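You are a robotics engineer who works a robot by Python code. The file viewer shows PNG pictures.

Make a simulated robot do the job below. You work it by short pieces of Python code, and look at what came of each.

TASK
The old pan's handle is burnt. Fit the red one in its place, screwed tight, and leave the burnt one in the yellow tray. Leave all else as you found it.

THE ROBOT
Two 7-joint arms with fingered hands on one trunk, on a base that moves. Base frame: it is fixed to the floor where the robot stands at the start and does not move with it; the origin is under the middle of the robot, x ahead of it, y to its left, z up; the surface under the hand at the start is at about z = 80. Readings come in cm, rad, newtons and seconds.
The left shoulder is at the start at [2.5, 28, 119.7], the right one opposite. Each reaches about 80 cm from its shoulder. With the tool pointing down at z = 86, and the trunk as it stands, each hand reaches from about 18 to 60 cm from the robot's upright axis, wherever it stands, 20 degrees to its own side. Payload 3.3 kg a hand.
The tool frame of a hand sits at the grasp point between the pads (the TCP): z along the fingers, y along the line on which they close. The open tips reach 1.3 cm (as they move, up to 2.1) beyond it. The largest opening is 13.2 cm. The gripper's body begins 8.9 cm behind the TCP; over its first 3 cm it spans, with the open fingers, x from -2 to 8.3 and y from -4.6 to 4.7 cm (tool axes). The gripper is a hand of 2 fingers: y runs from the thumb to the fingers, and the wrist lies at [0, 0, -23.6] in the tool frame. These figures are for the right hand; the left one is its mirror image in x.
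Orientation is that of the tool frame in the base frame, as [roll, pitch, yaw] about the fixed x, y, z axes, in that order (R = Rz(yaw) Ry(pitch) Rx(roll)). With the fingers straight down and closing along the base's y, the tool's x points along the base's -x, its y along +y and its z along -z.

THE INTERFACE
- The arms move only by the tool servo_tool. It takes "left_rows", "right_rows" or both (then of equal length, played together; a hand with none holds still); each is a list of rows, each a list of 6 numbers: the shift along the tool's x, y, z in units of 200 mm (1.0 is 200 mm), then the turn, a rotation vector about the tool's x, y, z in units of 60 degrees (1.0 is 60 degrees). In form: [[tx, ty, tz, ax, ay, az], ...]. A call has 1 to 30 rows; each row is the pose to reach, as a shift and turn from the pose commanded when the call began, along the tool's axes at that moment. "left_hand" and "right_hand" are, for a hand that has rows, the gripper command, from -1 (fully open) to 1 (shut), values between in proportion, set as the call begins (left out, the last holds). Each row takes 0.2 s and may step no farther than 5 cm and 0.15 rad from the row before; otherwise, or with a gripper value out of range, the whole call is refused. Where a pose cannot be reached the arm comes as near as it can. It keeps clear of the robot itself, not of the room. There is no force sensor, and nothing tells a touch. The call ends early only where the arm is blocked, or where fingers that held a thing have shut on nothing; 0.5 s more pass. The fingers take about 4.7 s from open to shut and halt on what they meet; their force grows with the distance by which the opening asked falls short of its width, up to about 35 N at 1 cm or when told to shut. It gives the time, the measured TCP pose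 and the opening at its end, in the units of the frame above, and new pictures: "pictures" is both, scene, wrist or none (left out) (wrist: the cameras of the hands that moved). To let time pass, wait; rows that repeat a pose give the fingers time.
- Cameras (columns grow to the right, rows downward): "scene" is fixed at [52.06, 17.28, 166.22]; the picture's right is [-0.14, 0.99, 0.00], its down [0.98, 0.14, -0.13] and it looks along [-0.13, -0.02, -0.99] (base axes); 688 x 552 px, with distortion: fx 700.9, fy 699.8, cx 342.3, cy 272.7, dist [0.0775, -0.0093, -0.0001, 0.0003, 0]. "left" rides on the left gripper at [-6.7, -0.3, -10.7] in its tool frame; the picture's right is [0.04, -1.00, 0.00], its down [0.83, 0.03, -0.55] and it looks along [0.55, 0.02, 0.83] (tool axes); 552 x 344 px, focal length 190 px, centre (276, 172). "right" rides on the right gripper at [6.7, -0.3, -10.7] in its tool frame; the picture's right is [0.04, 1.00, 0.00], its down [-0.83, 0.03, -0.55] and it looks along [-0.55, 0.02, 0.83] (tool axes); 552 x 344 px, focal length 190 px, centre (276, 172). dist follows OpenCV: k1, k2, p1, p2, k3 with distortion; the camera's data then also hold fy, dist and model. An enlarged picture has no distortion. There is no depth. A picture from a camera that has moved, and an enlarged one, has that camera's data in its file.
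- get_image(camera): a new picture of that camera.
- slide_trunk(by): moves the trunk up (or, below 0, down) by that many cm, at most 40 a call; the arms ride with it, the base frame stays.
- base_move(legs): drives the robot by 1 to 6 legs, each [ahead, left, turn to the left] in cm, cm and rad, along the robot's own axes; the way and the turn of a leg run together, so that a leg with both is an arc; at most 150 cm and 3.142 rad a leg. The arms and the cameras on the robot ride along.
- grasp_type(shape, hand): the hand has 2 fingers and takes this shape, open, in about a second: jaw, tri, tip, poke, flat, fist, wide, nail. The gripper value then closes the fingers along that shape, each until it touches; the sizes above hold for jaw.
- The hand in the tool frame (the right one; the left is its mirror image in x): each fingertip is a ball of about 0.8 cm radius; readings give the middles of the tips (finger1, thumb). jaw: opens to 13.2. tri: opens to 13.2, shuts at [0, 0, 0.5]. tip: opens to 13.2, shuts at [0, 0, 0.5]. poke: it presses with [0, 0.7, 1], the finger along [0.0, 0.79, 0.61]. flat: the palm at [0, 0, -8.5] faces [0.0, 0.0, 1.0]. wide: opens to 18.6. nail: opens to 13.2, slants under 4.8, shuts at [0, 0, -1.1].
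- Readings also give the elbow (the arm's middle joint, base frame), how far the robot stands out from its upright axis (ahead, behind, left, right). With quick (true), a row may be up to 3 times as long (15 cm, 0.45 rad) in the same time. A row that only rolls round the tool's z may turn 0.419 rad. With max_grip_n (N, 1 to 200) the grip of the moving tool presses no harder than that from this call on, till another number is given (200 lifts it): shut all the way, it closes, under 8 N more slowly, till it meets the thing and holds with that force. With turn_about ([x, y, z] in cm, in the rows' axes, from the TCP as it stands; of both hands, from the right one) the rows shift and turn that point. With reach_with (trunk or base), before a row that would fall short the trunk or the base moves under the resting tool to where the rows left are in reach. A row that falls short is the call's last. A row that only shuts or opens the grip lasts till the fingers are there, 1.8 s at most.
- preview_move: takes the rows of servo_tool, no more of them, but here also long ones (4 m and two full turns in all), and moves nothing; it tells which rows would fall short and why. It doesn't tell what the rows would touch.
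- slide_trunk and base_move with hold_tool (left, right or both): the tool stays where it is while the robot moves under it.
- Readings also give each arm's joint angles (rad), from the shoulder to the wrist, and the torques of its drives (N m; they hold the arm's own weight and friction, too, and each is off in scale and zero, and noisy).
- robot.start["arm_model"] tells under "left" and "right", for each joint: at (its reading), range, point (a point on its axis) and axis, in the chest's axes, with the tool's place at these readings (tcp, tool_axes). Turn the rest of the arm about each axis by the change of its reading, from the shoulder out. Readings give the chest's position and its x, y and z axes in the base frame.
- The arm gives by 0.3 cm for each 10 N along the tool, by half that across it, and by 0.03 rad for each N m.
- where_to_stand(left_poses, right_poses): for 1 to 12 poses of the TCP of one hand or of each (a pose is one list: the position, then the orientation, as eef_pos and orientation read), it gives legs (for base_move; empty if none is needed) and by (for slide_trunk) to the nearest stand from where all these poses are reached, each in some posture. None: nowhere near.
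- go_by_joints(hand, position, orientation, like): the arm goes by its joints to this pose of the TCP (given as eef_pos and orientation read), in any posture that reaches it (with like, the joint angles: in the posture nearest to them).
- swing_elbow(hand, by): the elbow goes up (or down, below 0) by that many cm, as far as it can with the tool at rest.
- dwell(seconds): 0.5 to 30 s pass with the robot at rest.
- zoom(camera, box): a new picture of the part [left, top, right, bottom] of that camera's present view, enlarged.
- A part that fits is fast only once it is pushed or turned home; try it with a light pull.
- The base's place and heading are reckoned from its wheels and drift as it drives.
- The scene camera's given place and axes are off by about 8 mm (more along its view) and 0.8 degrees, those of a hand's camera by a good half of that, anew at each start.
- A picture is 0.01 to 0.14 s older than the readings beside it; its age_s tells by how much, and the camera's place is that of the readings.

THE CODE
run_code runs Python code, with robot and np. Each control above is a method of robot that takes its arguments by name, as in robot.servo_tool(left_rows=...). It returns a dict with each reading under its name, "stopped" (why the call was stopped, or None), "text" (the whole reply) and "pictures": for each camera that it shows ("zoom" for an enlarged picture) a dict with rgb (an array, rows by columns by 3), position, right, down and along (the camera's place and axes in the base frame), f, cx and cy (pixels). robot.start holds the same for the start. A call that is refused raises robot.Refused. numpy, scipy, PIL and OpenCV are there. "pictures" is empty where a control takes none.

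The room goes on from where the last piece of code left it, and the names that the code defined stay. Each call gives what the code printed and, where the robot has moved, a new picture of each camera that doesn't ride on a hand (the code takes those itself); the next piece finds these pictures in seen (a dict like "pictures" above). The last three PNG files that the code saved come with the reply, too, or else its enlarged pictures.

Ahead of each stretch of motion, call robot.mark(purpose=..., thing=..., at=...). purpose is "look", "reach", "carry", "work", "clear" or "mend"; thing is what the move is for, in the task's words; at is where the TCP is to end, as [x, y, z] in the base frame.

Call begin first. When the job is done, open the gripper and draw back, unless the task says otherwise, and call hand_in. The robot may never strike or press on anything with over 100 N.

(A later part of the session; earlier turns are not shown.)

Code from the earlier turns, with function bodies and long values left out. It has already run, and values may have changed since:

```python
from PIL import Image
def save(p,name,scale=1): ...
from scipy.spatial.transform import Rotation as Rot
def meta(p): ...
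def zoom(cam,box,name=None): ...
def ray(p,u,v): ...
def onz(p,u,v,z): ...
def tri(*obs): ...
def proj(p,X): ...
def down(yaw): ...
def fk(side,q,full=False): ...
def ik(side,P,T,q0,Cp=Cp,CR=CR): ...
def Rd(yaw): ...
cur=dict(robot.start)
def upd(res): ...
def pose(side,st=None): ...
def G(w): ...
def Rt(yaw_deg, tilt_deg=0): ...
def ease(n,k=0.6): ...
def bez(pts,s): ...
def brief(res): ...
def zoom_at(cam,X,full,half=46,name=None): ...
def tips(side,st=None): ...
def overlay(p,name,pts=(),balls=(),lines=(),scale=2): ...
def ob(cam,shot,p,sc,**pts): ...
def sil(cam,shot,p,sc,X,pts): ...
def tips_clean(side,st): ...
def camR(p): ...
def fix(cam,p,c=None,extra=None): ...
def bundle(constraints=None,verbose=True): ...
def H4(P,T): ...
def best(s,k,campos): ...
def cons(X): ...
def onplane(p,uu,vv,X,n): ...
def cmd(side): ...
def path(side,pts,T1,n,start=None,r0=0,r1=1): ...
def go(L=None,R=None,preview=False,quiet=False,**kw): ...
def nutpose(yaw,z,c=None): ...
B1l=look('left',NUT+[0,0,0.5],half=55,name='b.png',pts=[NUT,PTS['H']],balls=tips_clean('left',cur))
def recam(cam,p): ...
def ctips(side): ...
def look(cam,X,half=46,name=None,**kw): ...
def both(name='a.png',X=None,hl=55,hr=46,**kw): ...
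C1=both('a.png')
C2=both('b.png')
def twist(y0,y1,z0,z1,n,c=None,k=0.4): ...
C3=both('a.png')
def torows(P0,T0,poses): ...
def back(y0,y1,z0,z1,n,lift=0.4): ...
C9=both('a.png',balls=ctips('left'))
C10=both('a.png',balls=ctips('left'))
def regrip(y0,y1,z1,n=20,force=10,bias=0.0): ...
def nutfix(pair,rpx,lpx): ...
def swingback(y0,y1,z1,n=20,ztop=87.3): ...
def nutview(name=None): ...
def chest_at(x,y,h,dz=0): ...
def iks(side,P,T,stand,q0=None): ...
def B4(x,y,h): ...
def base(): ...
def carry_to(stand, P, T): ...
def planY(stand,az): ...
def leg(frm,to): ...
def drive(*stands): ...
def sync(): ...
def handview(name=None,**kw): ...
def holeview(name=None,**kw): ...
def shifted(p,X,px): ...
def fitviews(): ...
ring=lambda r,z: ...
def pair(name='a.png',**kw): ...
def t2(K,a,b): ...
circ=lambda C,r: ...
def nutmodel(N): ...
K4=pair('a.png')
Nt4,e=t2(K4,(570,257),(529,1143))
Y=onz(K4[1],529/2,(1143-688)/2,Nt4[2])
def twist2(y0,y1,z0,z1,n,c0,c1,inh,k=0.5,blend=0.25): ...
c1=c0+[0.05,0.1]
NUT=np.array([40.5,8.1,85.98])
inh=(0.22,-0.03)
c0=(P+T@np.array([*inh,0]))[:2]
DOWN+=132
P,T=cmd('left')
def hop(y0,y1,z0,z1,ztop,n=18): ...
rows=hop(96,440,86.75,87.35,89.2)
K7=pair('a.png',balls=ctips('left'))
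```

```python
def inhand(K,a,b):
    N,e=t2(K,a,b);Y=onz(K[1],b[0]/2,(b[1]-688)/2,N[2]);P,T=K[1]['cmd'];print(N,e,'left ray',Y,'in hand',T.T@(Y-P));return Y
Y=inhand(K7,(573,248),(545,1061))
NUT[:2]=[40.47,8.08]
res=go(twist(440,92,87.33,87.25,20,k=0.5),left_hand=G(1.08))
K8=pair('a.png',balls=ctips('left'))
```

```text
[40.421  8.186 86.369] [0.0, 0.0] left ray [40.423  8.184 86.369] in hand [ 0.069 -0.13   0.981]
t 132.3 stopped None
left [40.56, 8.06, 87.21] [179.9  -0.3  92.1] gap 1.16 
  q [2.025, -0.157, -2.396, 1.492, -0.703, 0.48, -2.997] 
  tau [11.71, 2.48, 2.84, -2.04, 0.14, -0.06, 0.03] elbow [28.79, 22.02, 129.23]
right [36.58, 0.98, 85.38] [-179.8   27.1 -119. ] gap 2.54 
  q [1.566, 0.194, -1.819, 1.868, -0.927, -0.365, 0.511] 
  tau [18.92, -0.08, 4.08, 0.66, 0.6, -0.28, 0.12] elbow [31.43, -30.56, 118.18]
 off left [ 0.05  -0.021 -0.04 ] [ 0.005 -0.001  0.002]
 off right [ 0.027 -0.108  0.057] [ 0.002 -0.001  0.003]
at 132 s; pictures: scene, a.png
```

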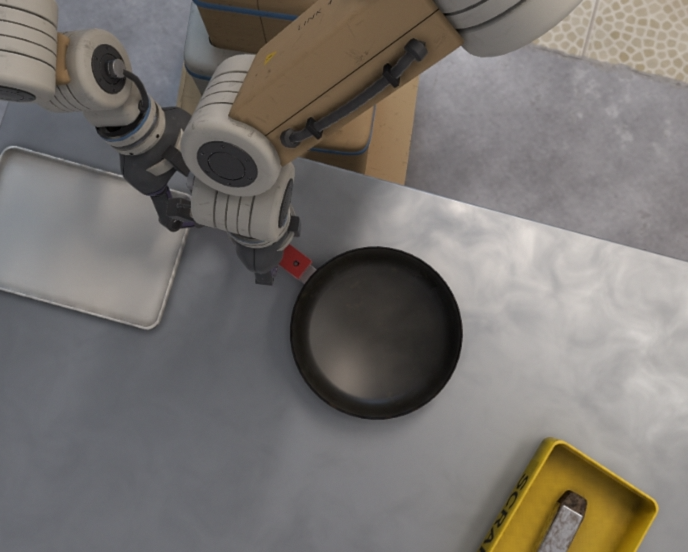

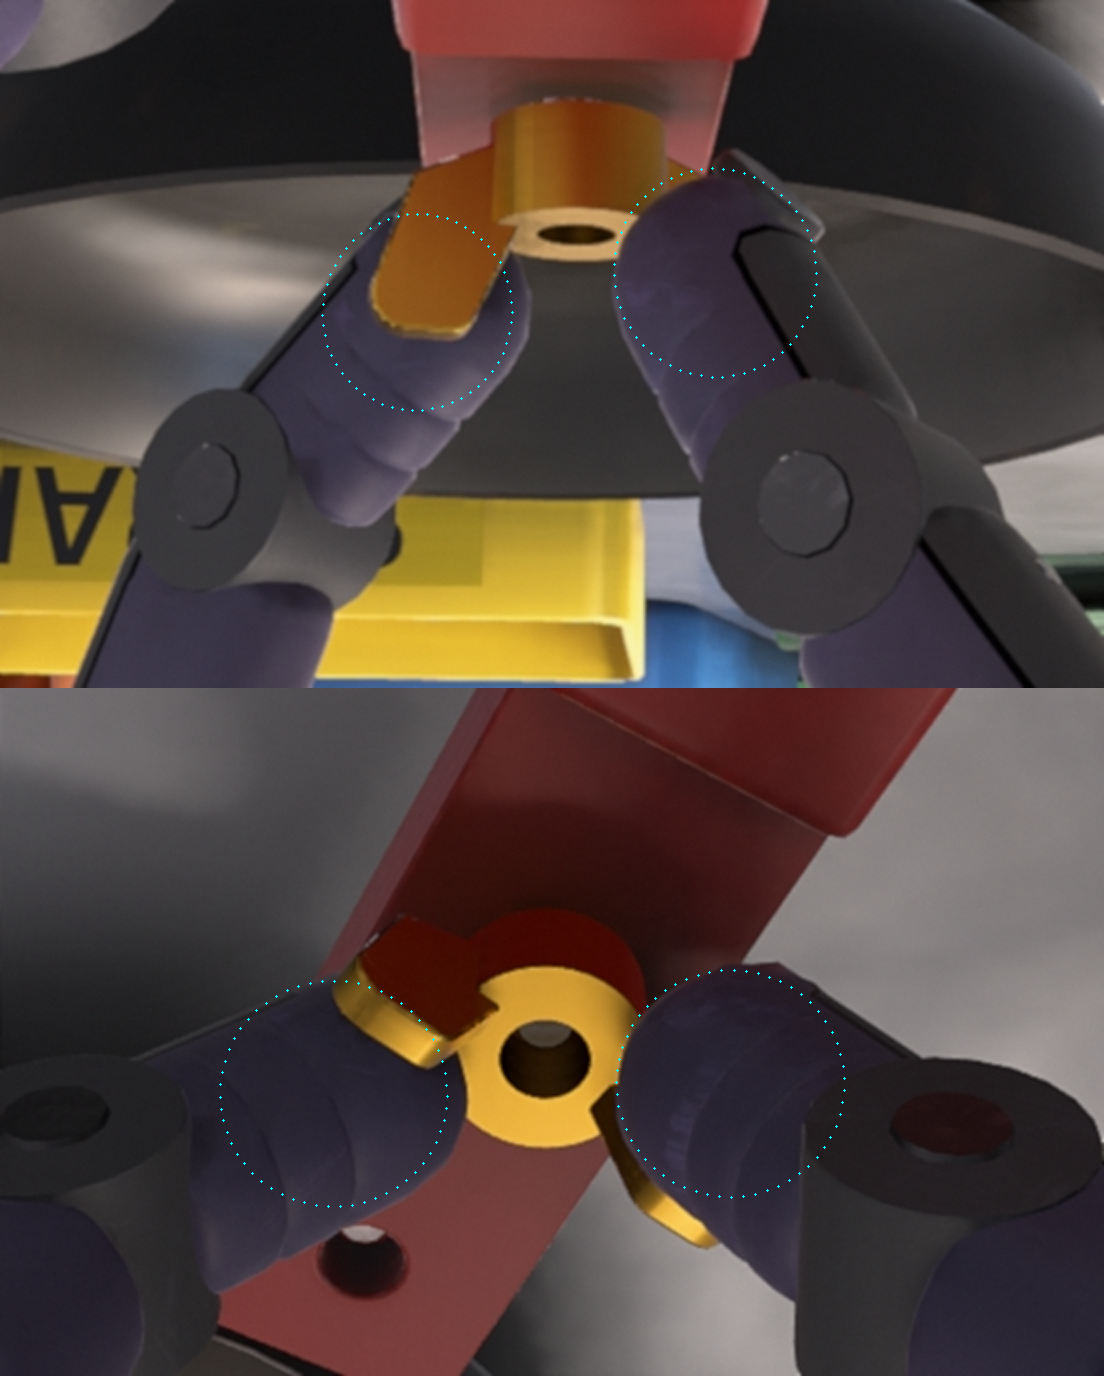

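```python
DOWN+=321
inhand(K8,(576,234),(545,1058))
res=go(hop(92,460,87.25,87.22,89.0),quick=True,quiet=True);assert not res['stopped']
K9=pair('a.png',balls=ctips('left'))
res=go(twist(460,92,87.22,87.12,21,k=0.5));DOWN+=360
K10=pair('b.png',balls=ctips('left'));print(DOWN/360)
```

```text
[40.37   8.126 86.27 ] [0.01, 0.01] left ray [40.377  8.12  86.27 ] in hand [ 0.043 -0.131  0.98 ]
t 142.0 stopped None
left [40.57, 7.99, 87.06] [-179.9   -0.3   92. ] gap 1.17 
  q [2.023, -0.157, -2.396, 1.492, -0.703, 0.48, -3.0] 
  tau [13.03, 1.73, 2.93, -2.5, 0.2, -0.03, -0.01] elbow [28.77, 22.33, 129.08]
right [36.59, 0.98, 85.38] [-179.8   27.  -119.2] gap 2.54 
  q [1.567, 0.195, -1.817, 1.869, -0.93, -0.365, 0.515] 
  tau [19.0, -0.14, 3.99, 0.72, 0.57, -0.12, 0.04] elbow [31.27, -30.21, 117.82]
 off left [ 0.06  -0.091 -0.06 ] [ 0.005  0.002 -0.001]
 off right [ 0.037 -0.108  0.057] [ 0.001 -0.    -0.001]
2.7527777777777778
at 142 s; pictures: scene, a.png, b.png
```

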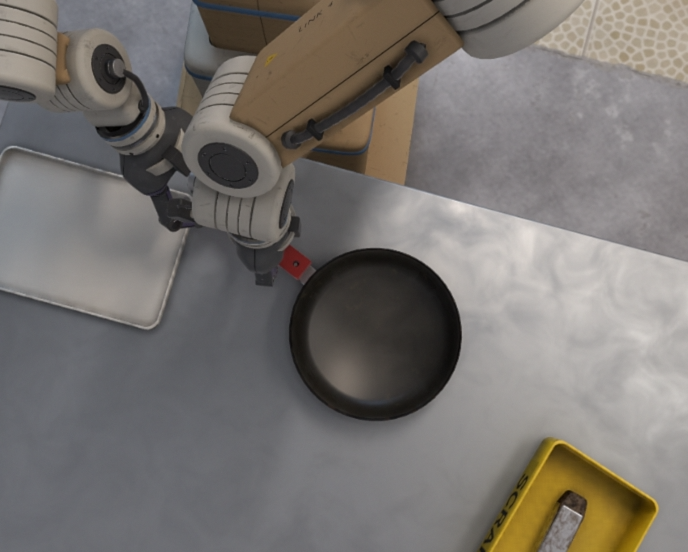

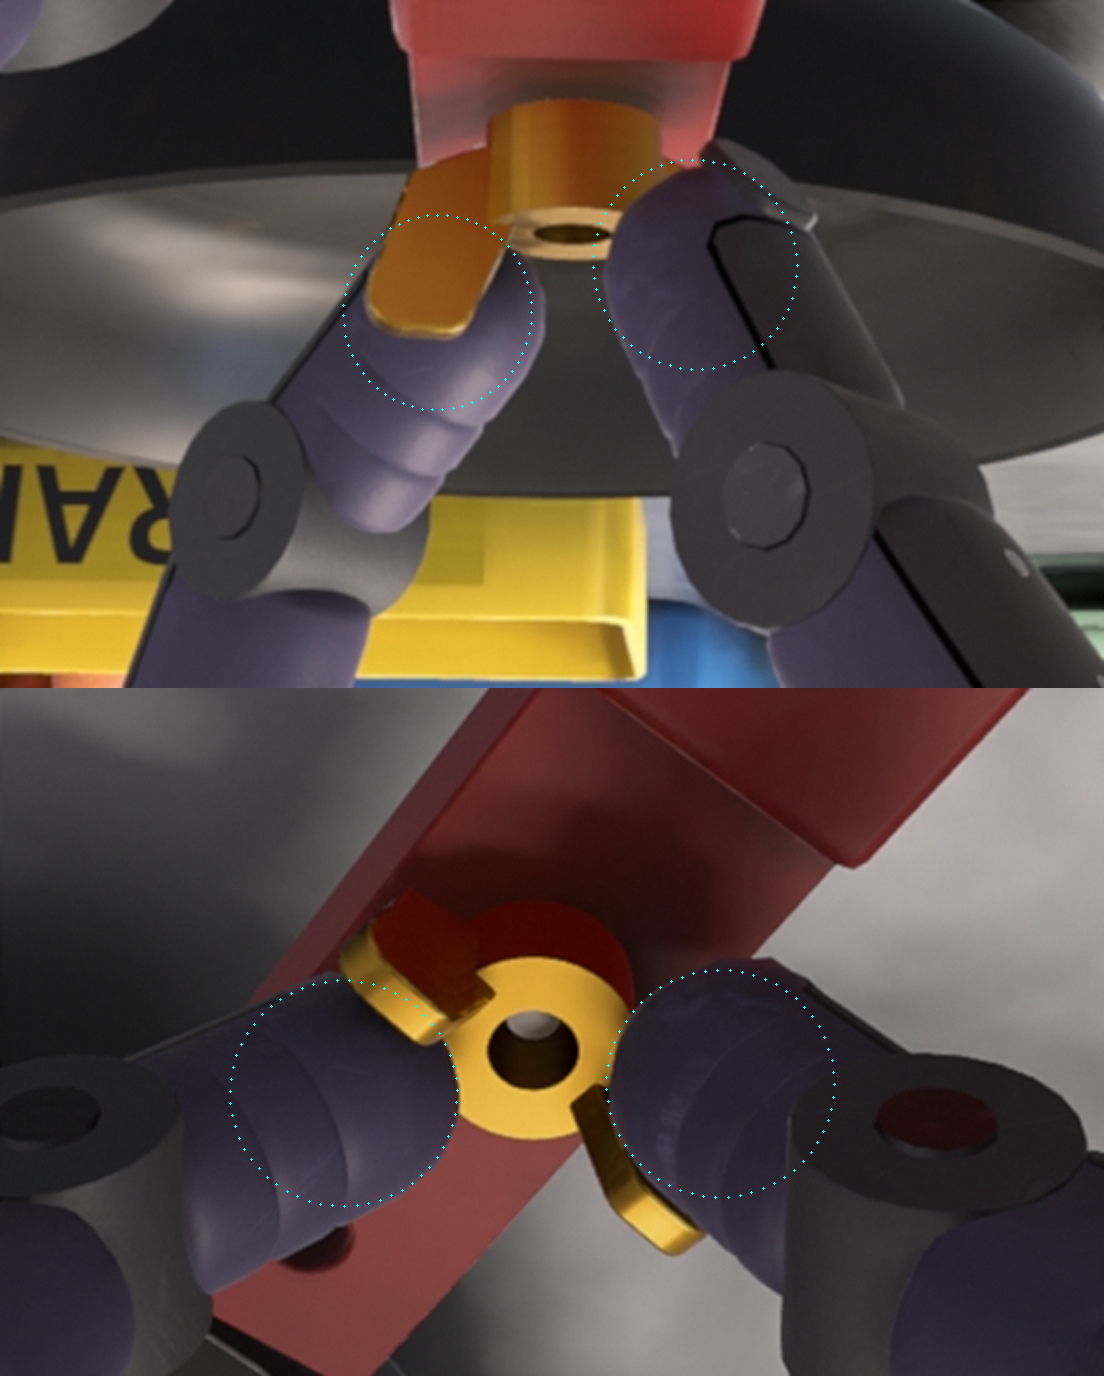

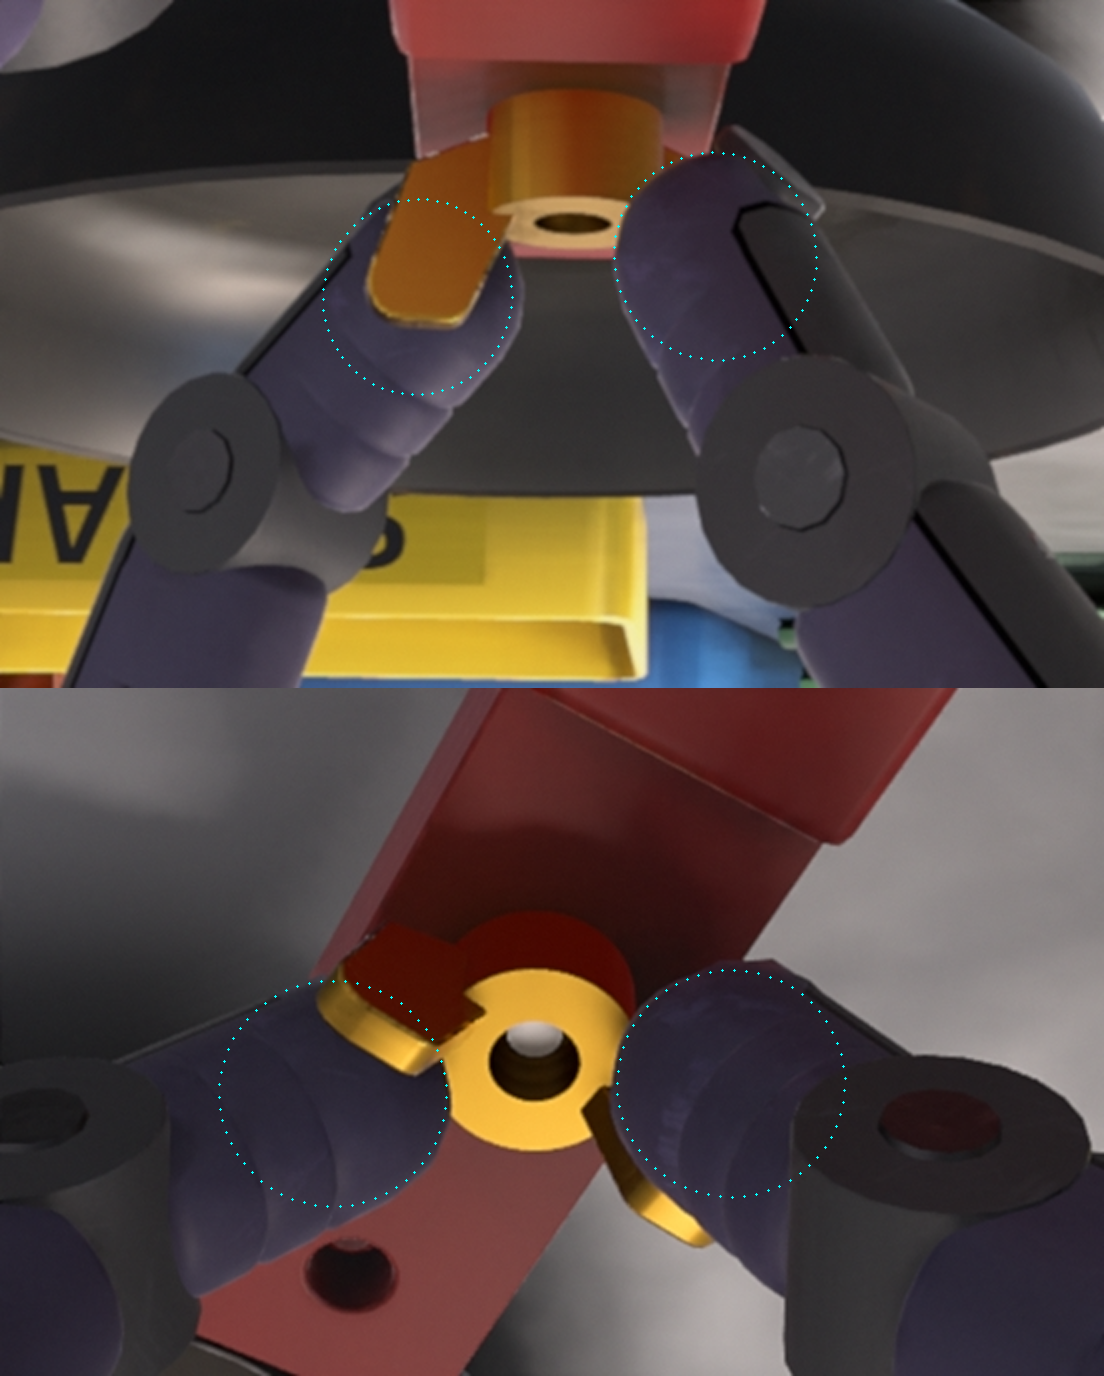

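```python
inhand(K10,(573,223),(534,1061))
res=go(hop(92,460,87.12,87.12,88.9),quick=True,quiet=True);assert not res['stopped']
res=go(twist(460,240,87.12,87.06,13,k=0.5));DOWN+=212
K11=pair('a.png',balls=ctips('left'));print(DOWN/360)
```

```text
[40.435  8.156 86.156] [0.03, 0.03] left ray [40.457  8.136 86.156] in hand [ 0.056 -0.051  0.964]
t 149.9 stopped None
left [40.49, 8.39, 87.08] [ 179.7    0.  -119.9] gap 1.04 
  q [1.948, -0.093, -2.251, 1.463, -0.892, 0.417, -0.518] 
  tau [12.35, 1.6, 3.12, -1.22, -0.13, 0.17, -0.03] elbow [29.46, 23.61, 127.93]
right [36.59, 0.99, 85.39] [-179.8   27.  -119.2] gap 2.54 
  q [1.569, 0.195, -1.815, 1.871, -0.932, -0.365, 0.517] 
  tau [18.05, -0.76, 4.04, 0.07, 0.55, -0.26, 0.0] elbow [31.58, -30.16, 118.04]
 off left [0.055 0.29  0.02 ] [0.002 0.004 0.001]
 off right [ 0.037 -0.098  0.067] [ 0.001 -0.    -0.001]
3.341666666666667
at 150 s; pictures: scene, a.png
```

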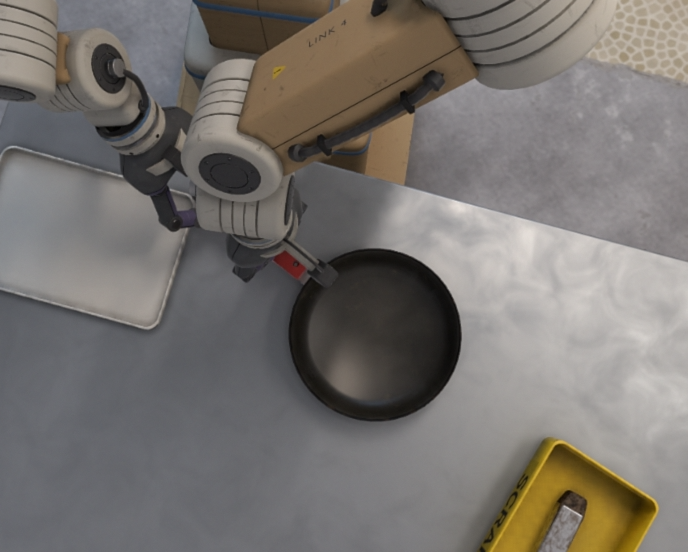

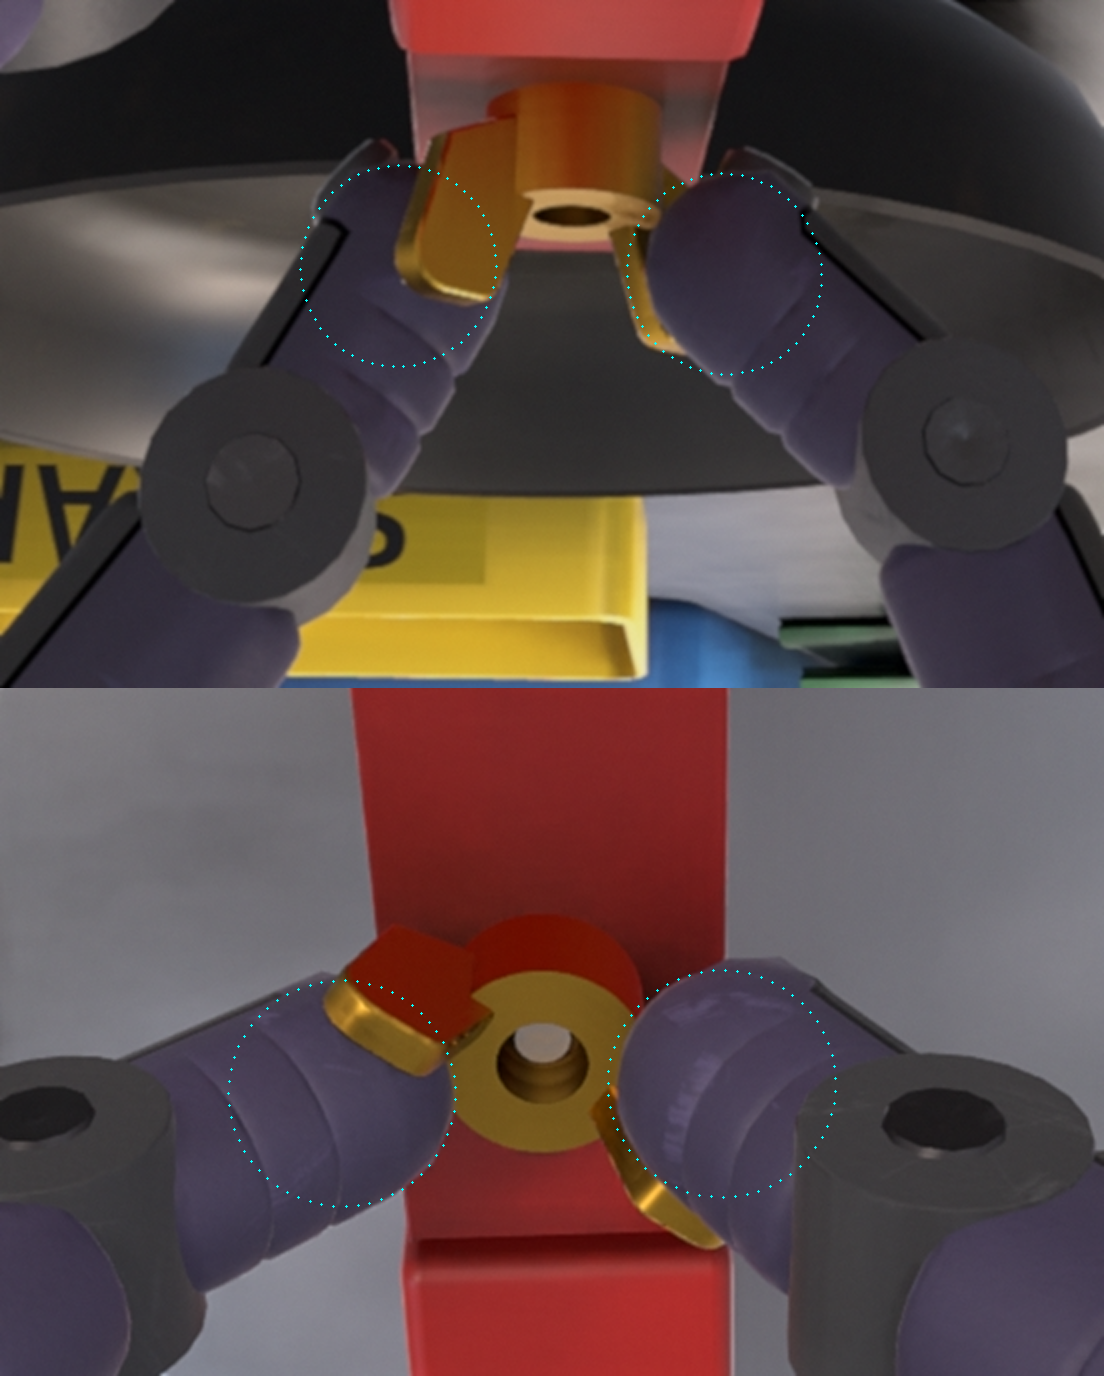

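```python
res=go(twist(240,92,87.06,87.02,10,k=0.5));DOWN+=148
K12=pair('a.png',balls=ctips('left'));print(DOWN/360)
```

```text
t 152.4 stopped None
left [40.53, 8.34, 87.05] [180.   -0.4  92. ] gap 1.16 
  q [2.026, -0.161, -2.407, 1.496, -0.691, 0.48, -2.991] 
  tau [12.86, 2.57, 2.12, -2.3, -0.6, 0.08, -0.01] elbow [28.65, 22.07, 129.27]
right [36.59, 0.99, 85.39] [-179.8   27.  -119.2] gap 2.54 
  q [1.567, 0.194, -1.815, 1.869, -0.932, -0.363, 0.515] 
  tau [18.54, 0.02, 3.74, 0.61, 0.27, -0.1, 0.02] elbow [31.58, -30.16, 118.04]
 off left [0.02  0.259 0.03 ] [ 0.007 -0.    -0.001]
 off right [ 0.037 -0.098  0.067] [ 0.001 -0.    -0.001]
3.7527777777777778
at 152 s; pictures: scene, a.png
```

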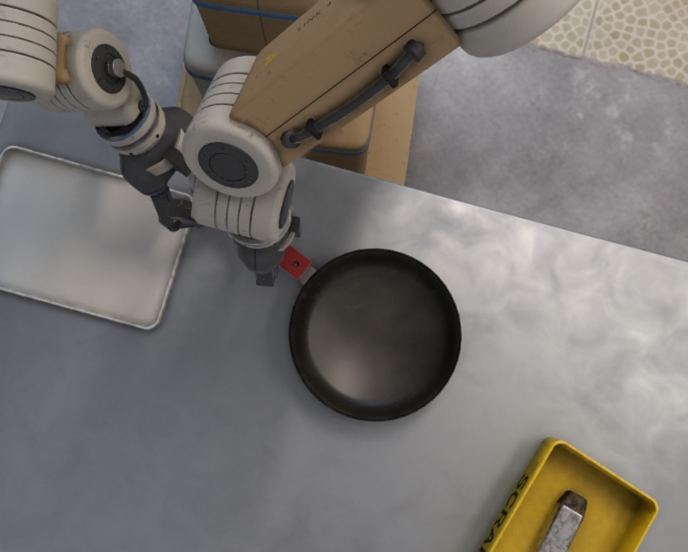

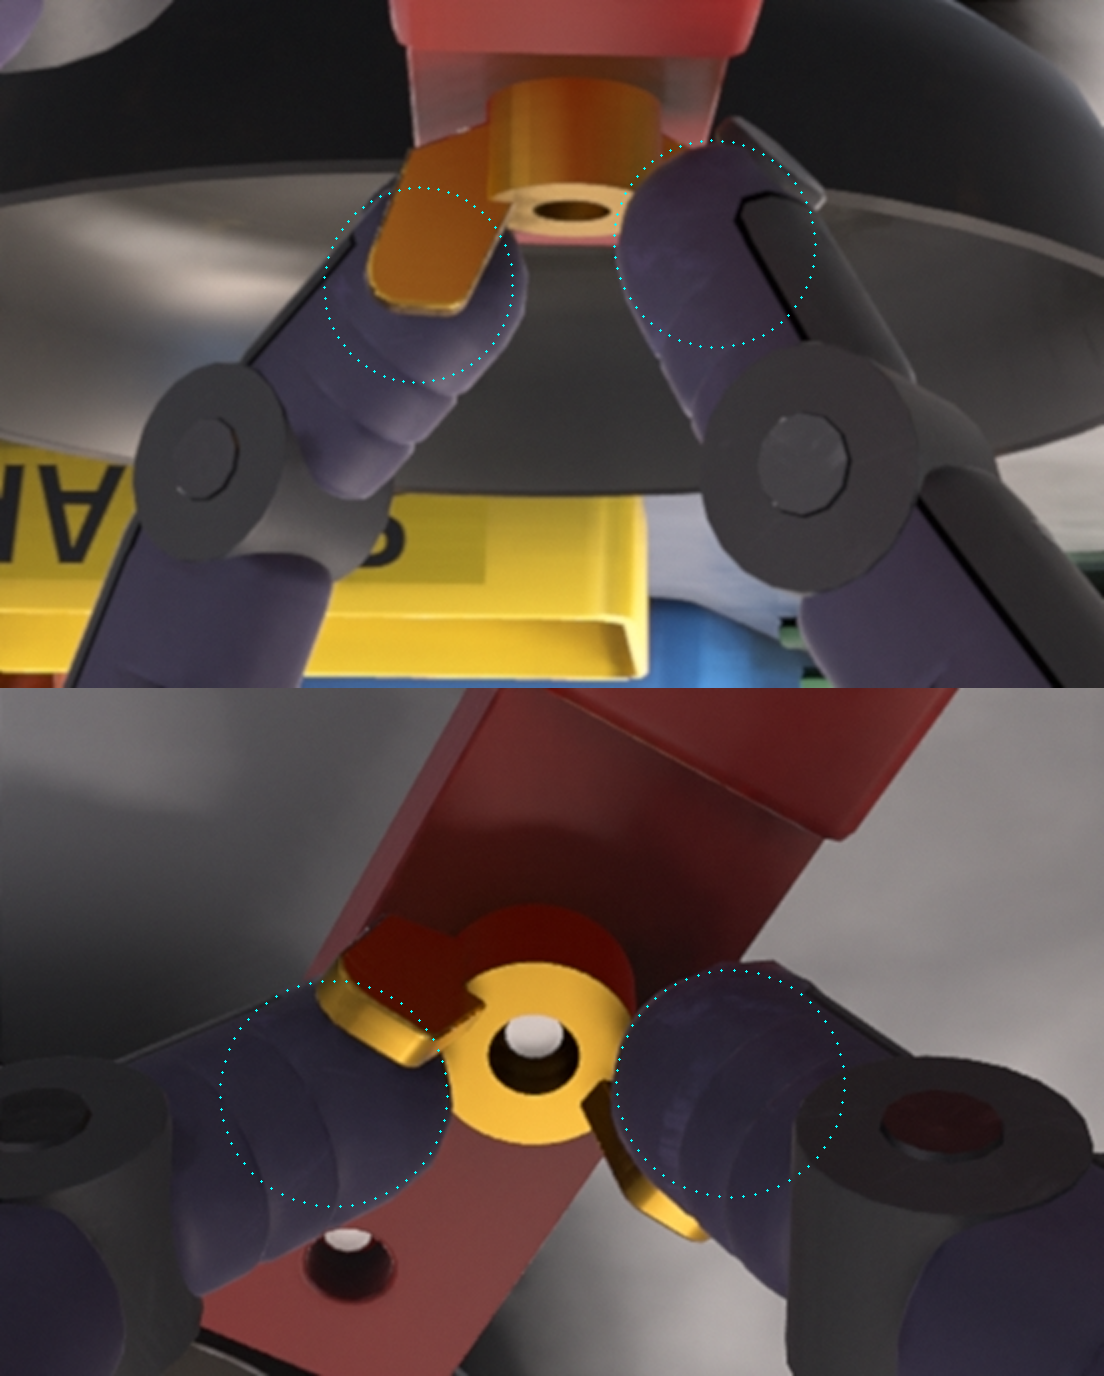

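```python
def depth(p,uc,vc,show=None):
    im=np.array(p['rgb']).astype(float);uc=int(round(uc/2));vc=int(round(vc/2))
    col=im[vc-55:vc+55,uc-2:uc+2].mean(1)
    yel=col[:,0]-col[:,2];blu=col[:,2]
    def edge(s,lo,hi,sign):
        g=sign*np.diff(s)[lo:hi];i=int(np.argmax(g));a=max(0,i-2);ww=np.clip(g[a:i+3],0,None)
        return vc-55+lo+1+(ww@np.arange(a,a+len(ww)))/ww.sum()
    top=edge(yel,28,44,-1);bot=edge(yel,68,82,1);se=edge(blu,45,68,-1)
    return top,bot,se,uc
def studdepth(p,uc,vc,z):
    top,bot,se,uc=depth(p,uc,vc)
    A,B=onz(p,uc,top,z),onz(p,uc,bot,z);C=(A+B)/2;d=(B-A)/np.linalg.norm(B-A)
    S=onplane(p,uc,se,C+0.2*d,d);return round(z-S[2],3),round(np.linalg.norm(A-B),3)
print('start',studdepth(C1[1],543,1011-688,85.94),studdepth(B1l,573,327,85.94),studdepth(C2[1],549,1005-688,85.9))
print('1/4',studdepth(C3[1],547,1005-688,85.95),'1.35',studdepth(C9[1],562,1008-688,86.04),studdepth(C10[1],542,1016-688,86.02))
print('K8',studdepth(K8[1],545,1058-688,86.27),'K10',studdepth(K10[1],534,1061-688,86.16),'K11',studdepth(K11[1],542,1063-688,86.1),'K12',studdepth(K12[1],533,1054-688,86.05))
```

```text
start (np.float64(0.27), np.float64(0.693)) (np.float64(0.247), np.float64(0.657)) (np.float64(0.251), np.float64(0.657))
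1/4 (np.float64(0.282), np.float64(0.688)) 1.35 (np.float64(0.401), np.float64(0.685)) (np.float64(0.395), np.float64(0.684))
K8 (np.float64(0.515), np.float64(0.668)) K10 (np.float64(0.4), np.float64(0.68)) K11 (np.float64(0.348), np.float64(0.692)) K12 (np.float64(0.301), np.float64(0.678))
at 152 s; pictures: none, as the robot has not moved
```

```python
inhand(K12,(572,210),(533,1054))
rows=hop(92,460,87.02,86.98,88.8);P,T=cmd('right')
res=go(rows,[(P-[0,0,0.08*min(1,(i+1)/4)],T) for i in range(len(rows))],quick=True,quiet=True);assert not res['stopped']
print('free',cur['left_joint torques'],cur['right_joint torques'])
res=go(twist(460,345,86.98,86.94,9,k=0.5),max_grip_n=30);DOWN+=107
K13=pair('a.png',balls=ctips('left'));print(DOWN/360)
```

```text
[40.432  8.105 86.055] [0.04, 0.04] left ray [40.464  8.076 86.055] in hand [-0.003 -0.046  0.965]
free [12.89, -0.29, 4.74, -0.45, 0.13, 0.01, 0.03] [18.36, -1.85, 4.51, 0.62, 1.06, -0.19, -0.03]
t 160.3 stopped None
left [40.48, 8.14, 86.94] [-179.6    0.1  -15. ] gap 1.16 
  q [1.859, -0.054, -2.105, 1.419, -1.07, 0.333, 1.222] 
  tau [13.31, 0.37, 4.92, -1.44, 0.22, 0.0, 0.01] elbow [30.13, 24.43, 125.5]
right [36.65, 1.2, 85.3] [-179.8   27.  -119.3] gap 2.54 
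  q [1.564, 0.188, -1.815, 1.864, -0.932, -0.367, 0.517] 
  tau [17.84, -1.43, 4.13, 0.53, 0.74, -0.18, 0.0] elbow [31.52, -30.32, 118.03]
 off left [0.02  0.099 0.   ] [ 0.007 -0.001  0.001]
 off right [0.097 0.112 0.057] [ 0.001 -0.    -0.003]
4.05
at 160 s; pictures: scene, a.png
```

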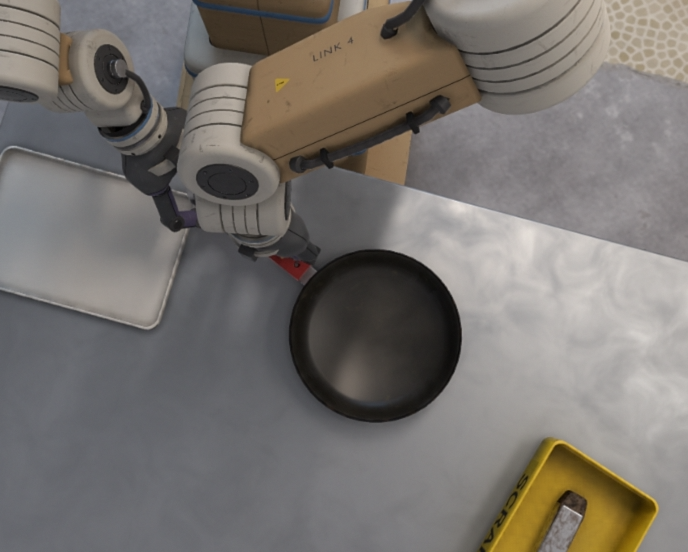

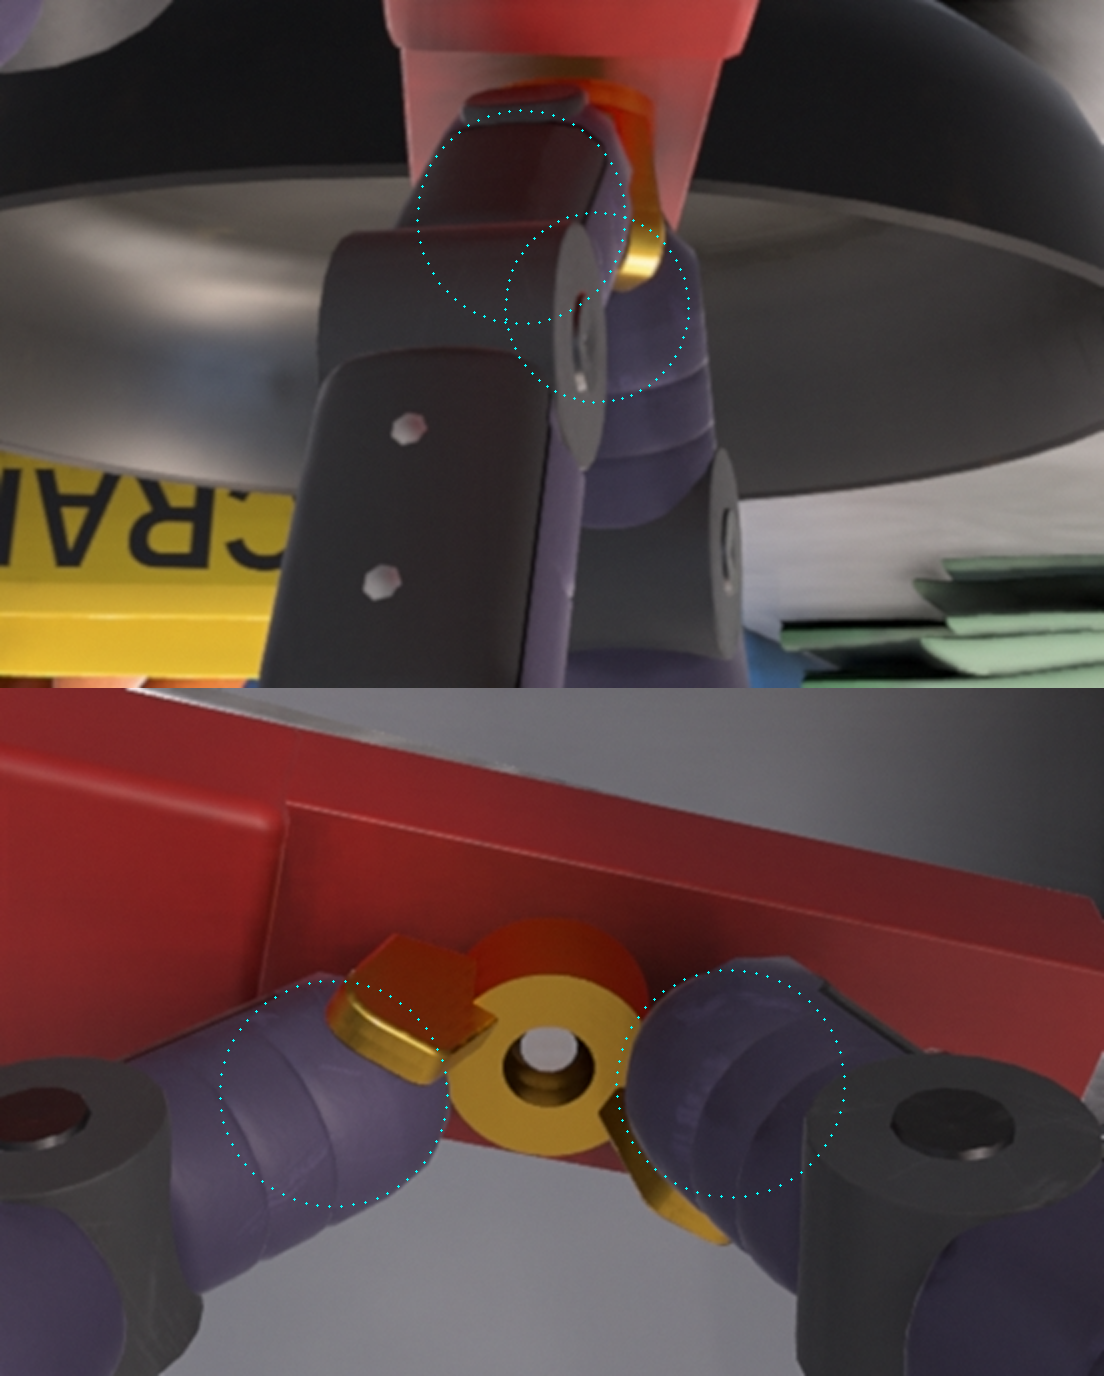

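```python
yaw=345;ZT=86.92
def step(d,**kw):
    global yaw,DOWN
    r=go([nutpose(yaw-d*s,ZT) for s in (0.5,1)],quiet=True,**kw);yaw-=d;DOWN+=d
    lag=np.degrees(Rot.from_matrix(pose('left')[1]@cmd('left')[1].T).as_rotvec()[2])
    print(yaw,'tauL',cur['left_joint torques'][4:],'tauR',cur['right_joint torques'][4:],'gap',cur['left_finger_gap'],'lag',round(lag,2),r['stopped'])
    return r
strip=[]
def snap():
    p=zoom('left',[246,152,306,200]);strip.append(np.array(p['rgb']))
for i in range(6):
    r=step(12);snap()
    if r['stopped'] or cur['left_joint torques'][6]<-0.1 or cur['left_finger_gap']>1.38: break
def showstrip():
    s=strip[-6:]+[np.zeros_like(strip[0])]*(len(strip[-6:])%2)
    Image.fromarray(np.vstack([np.hstack(s[i:i+2]) for i in range(0,len(s),2)]).astype(np.uint8)).save('b.png')
showstrip();K14=pair('a.png',balls=ctips('left'))
```

```text
333 tauL [0.55, 0.21, -0.04] tauR [0.89, -0.32, -0.02] gap 1.14 lag -0.04 None
321 tauL [0.89, -0.06, -0.06] tauR [1.16, -0.25, -0.13] gap 0.92 lag 0.15 None
309 tauL [0.85, 0.04, -0.14] tauR [1.11, -0.33, -0.09] gap 1.15 lag 0.12 None
at 163 s; pictures: scene, b.png, a.png
```

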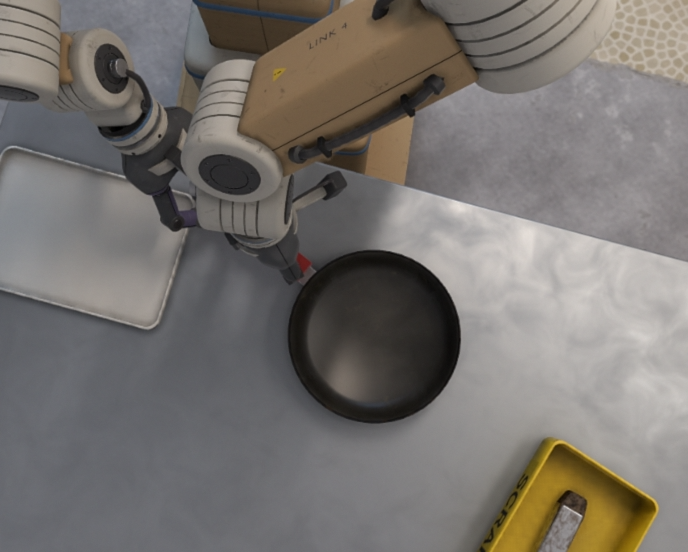

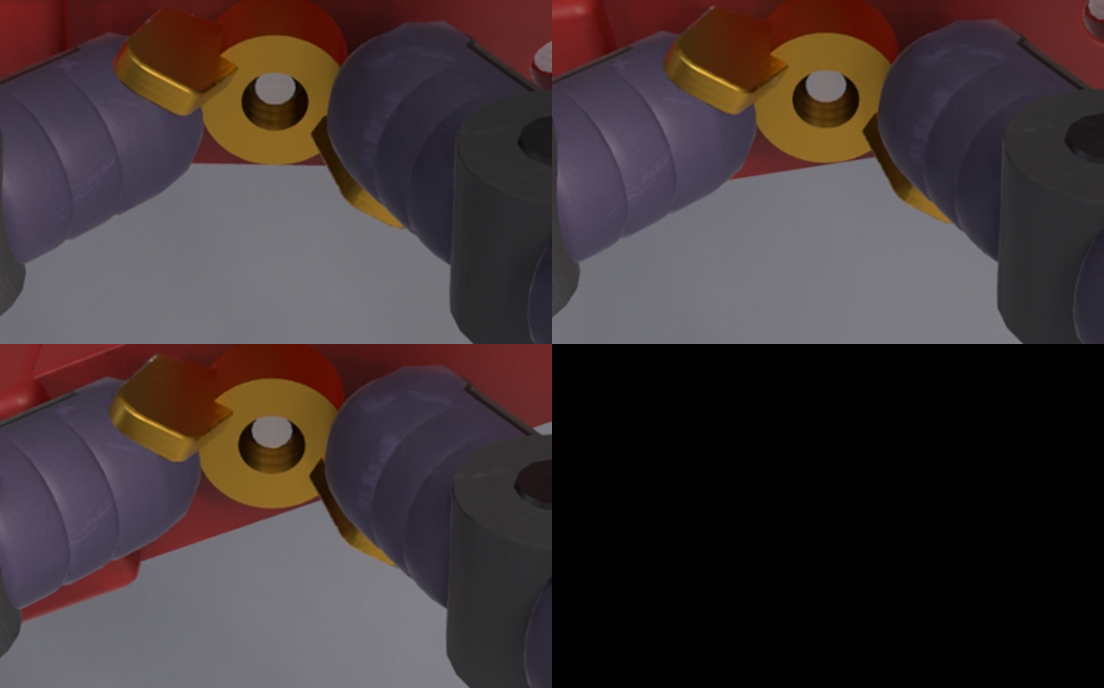

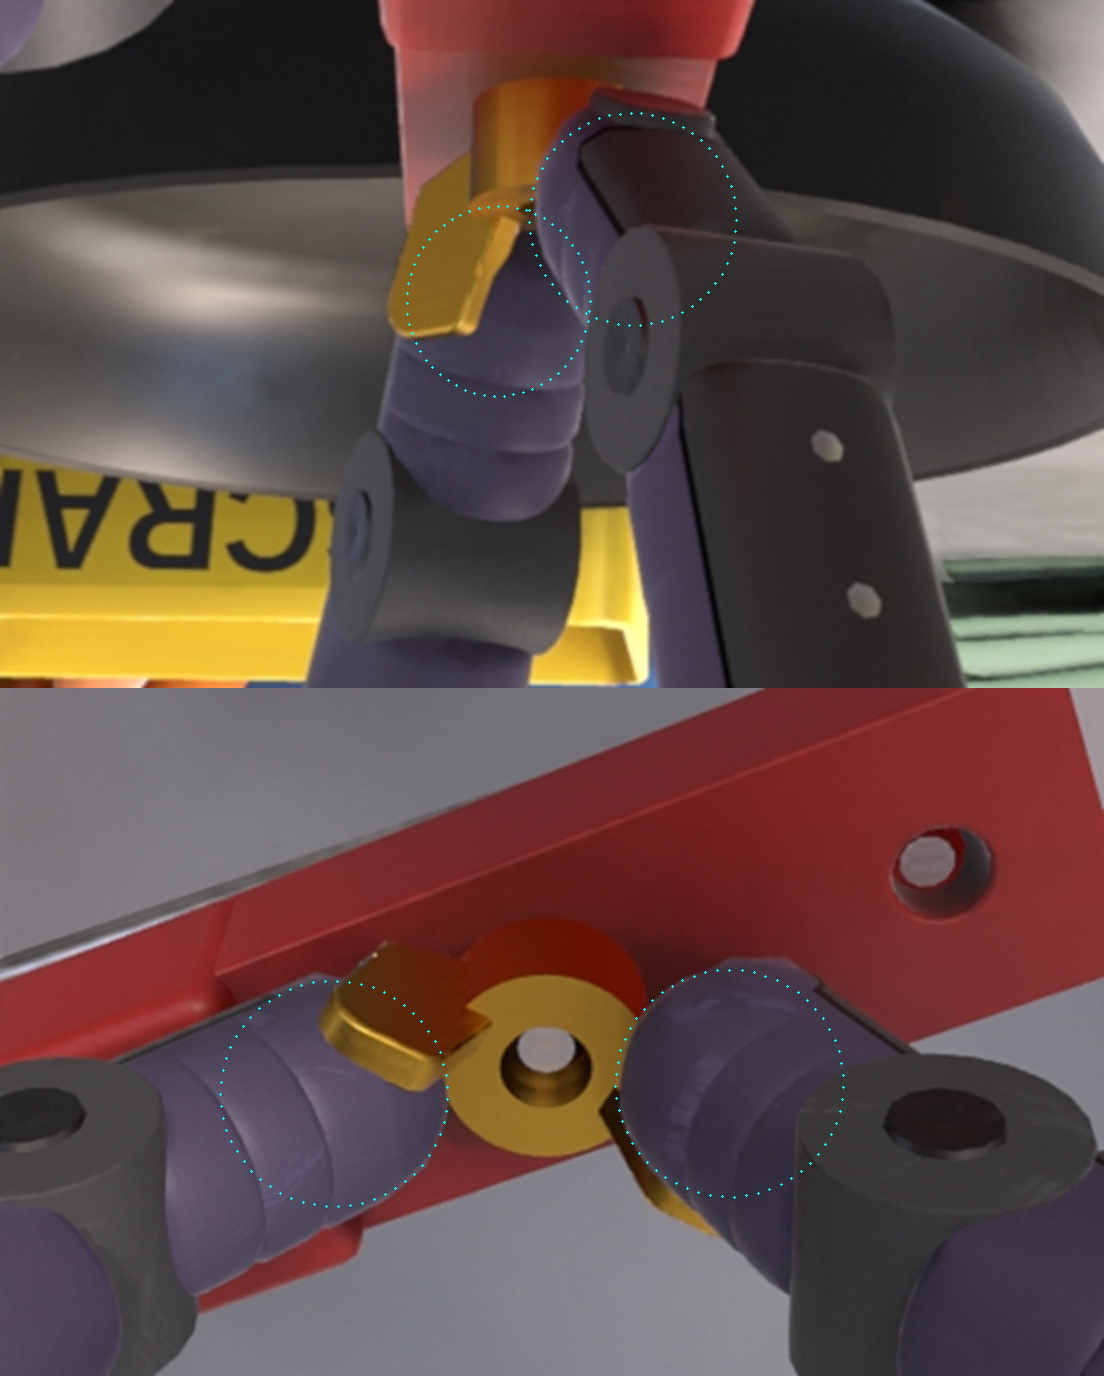

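```python
print(cur['left_joint torques'],cur['right_joint torques'],studdepth(K14[1],545,1067-688,86.0))
NUT[1]+=0.05
for i in range(3):
    r=step(8);snap()
    if r['stopped'] or cur['left_joint torques'][6]<-0.25 or cur['left_finger_gap']>1.45: break
showstrip();K15=pair('a.png',balls=ctips('left'));print(cur['left_joint torques'],cur['right_joint torques'])
```

```text
[12.48, 0.51, 4.61, -2.18, 0.85, 0.04, -0.14] [18.9, -1.64, 4.58, 0.14, 1.11, -0.33, -0.09] (np.float64(0.259), np.float64(0.682))
301 tauL [0.23, 0.55, -0.13] tauR [0.84, -0.68, -0.09] gap 1.06 lag 0.04 None
293 tauL [0.0, 0.21, -0.19] tauR [0.49, -0.48, -0.09] gap 1.2 lag 0.65 None
285 tauL [0.51, 0.49, -0.32] tauR [0.51, -0.53, -0.12] gap 1.29 lag 0.63 None
[13.18, 0.27, 4.62, -1.5, 0.51, 0.49, -0.32] [18.4, 0.06, 3.78, 0.21, 0.51, -0.53, -0.12]
at 165 s; pictures: scene, b.png, a.png
```

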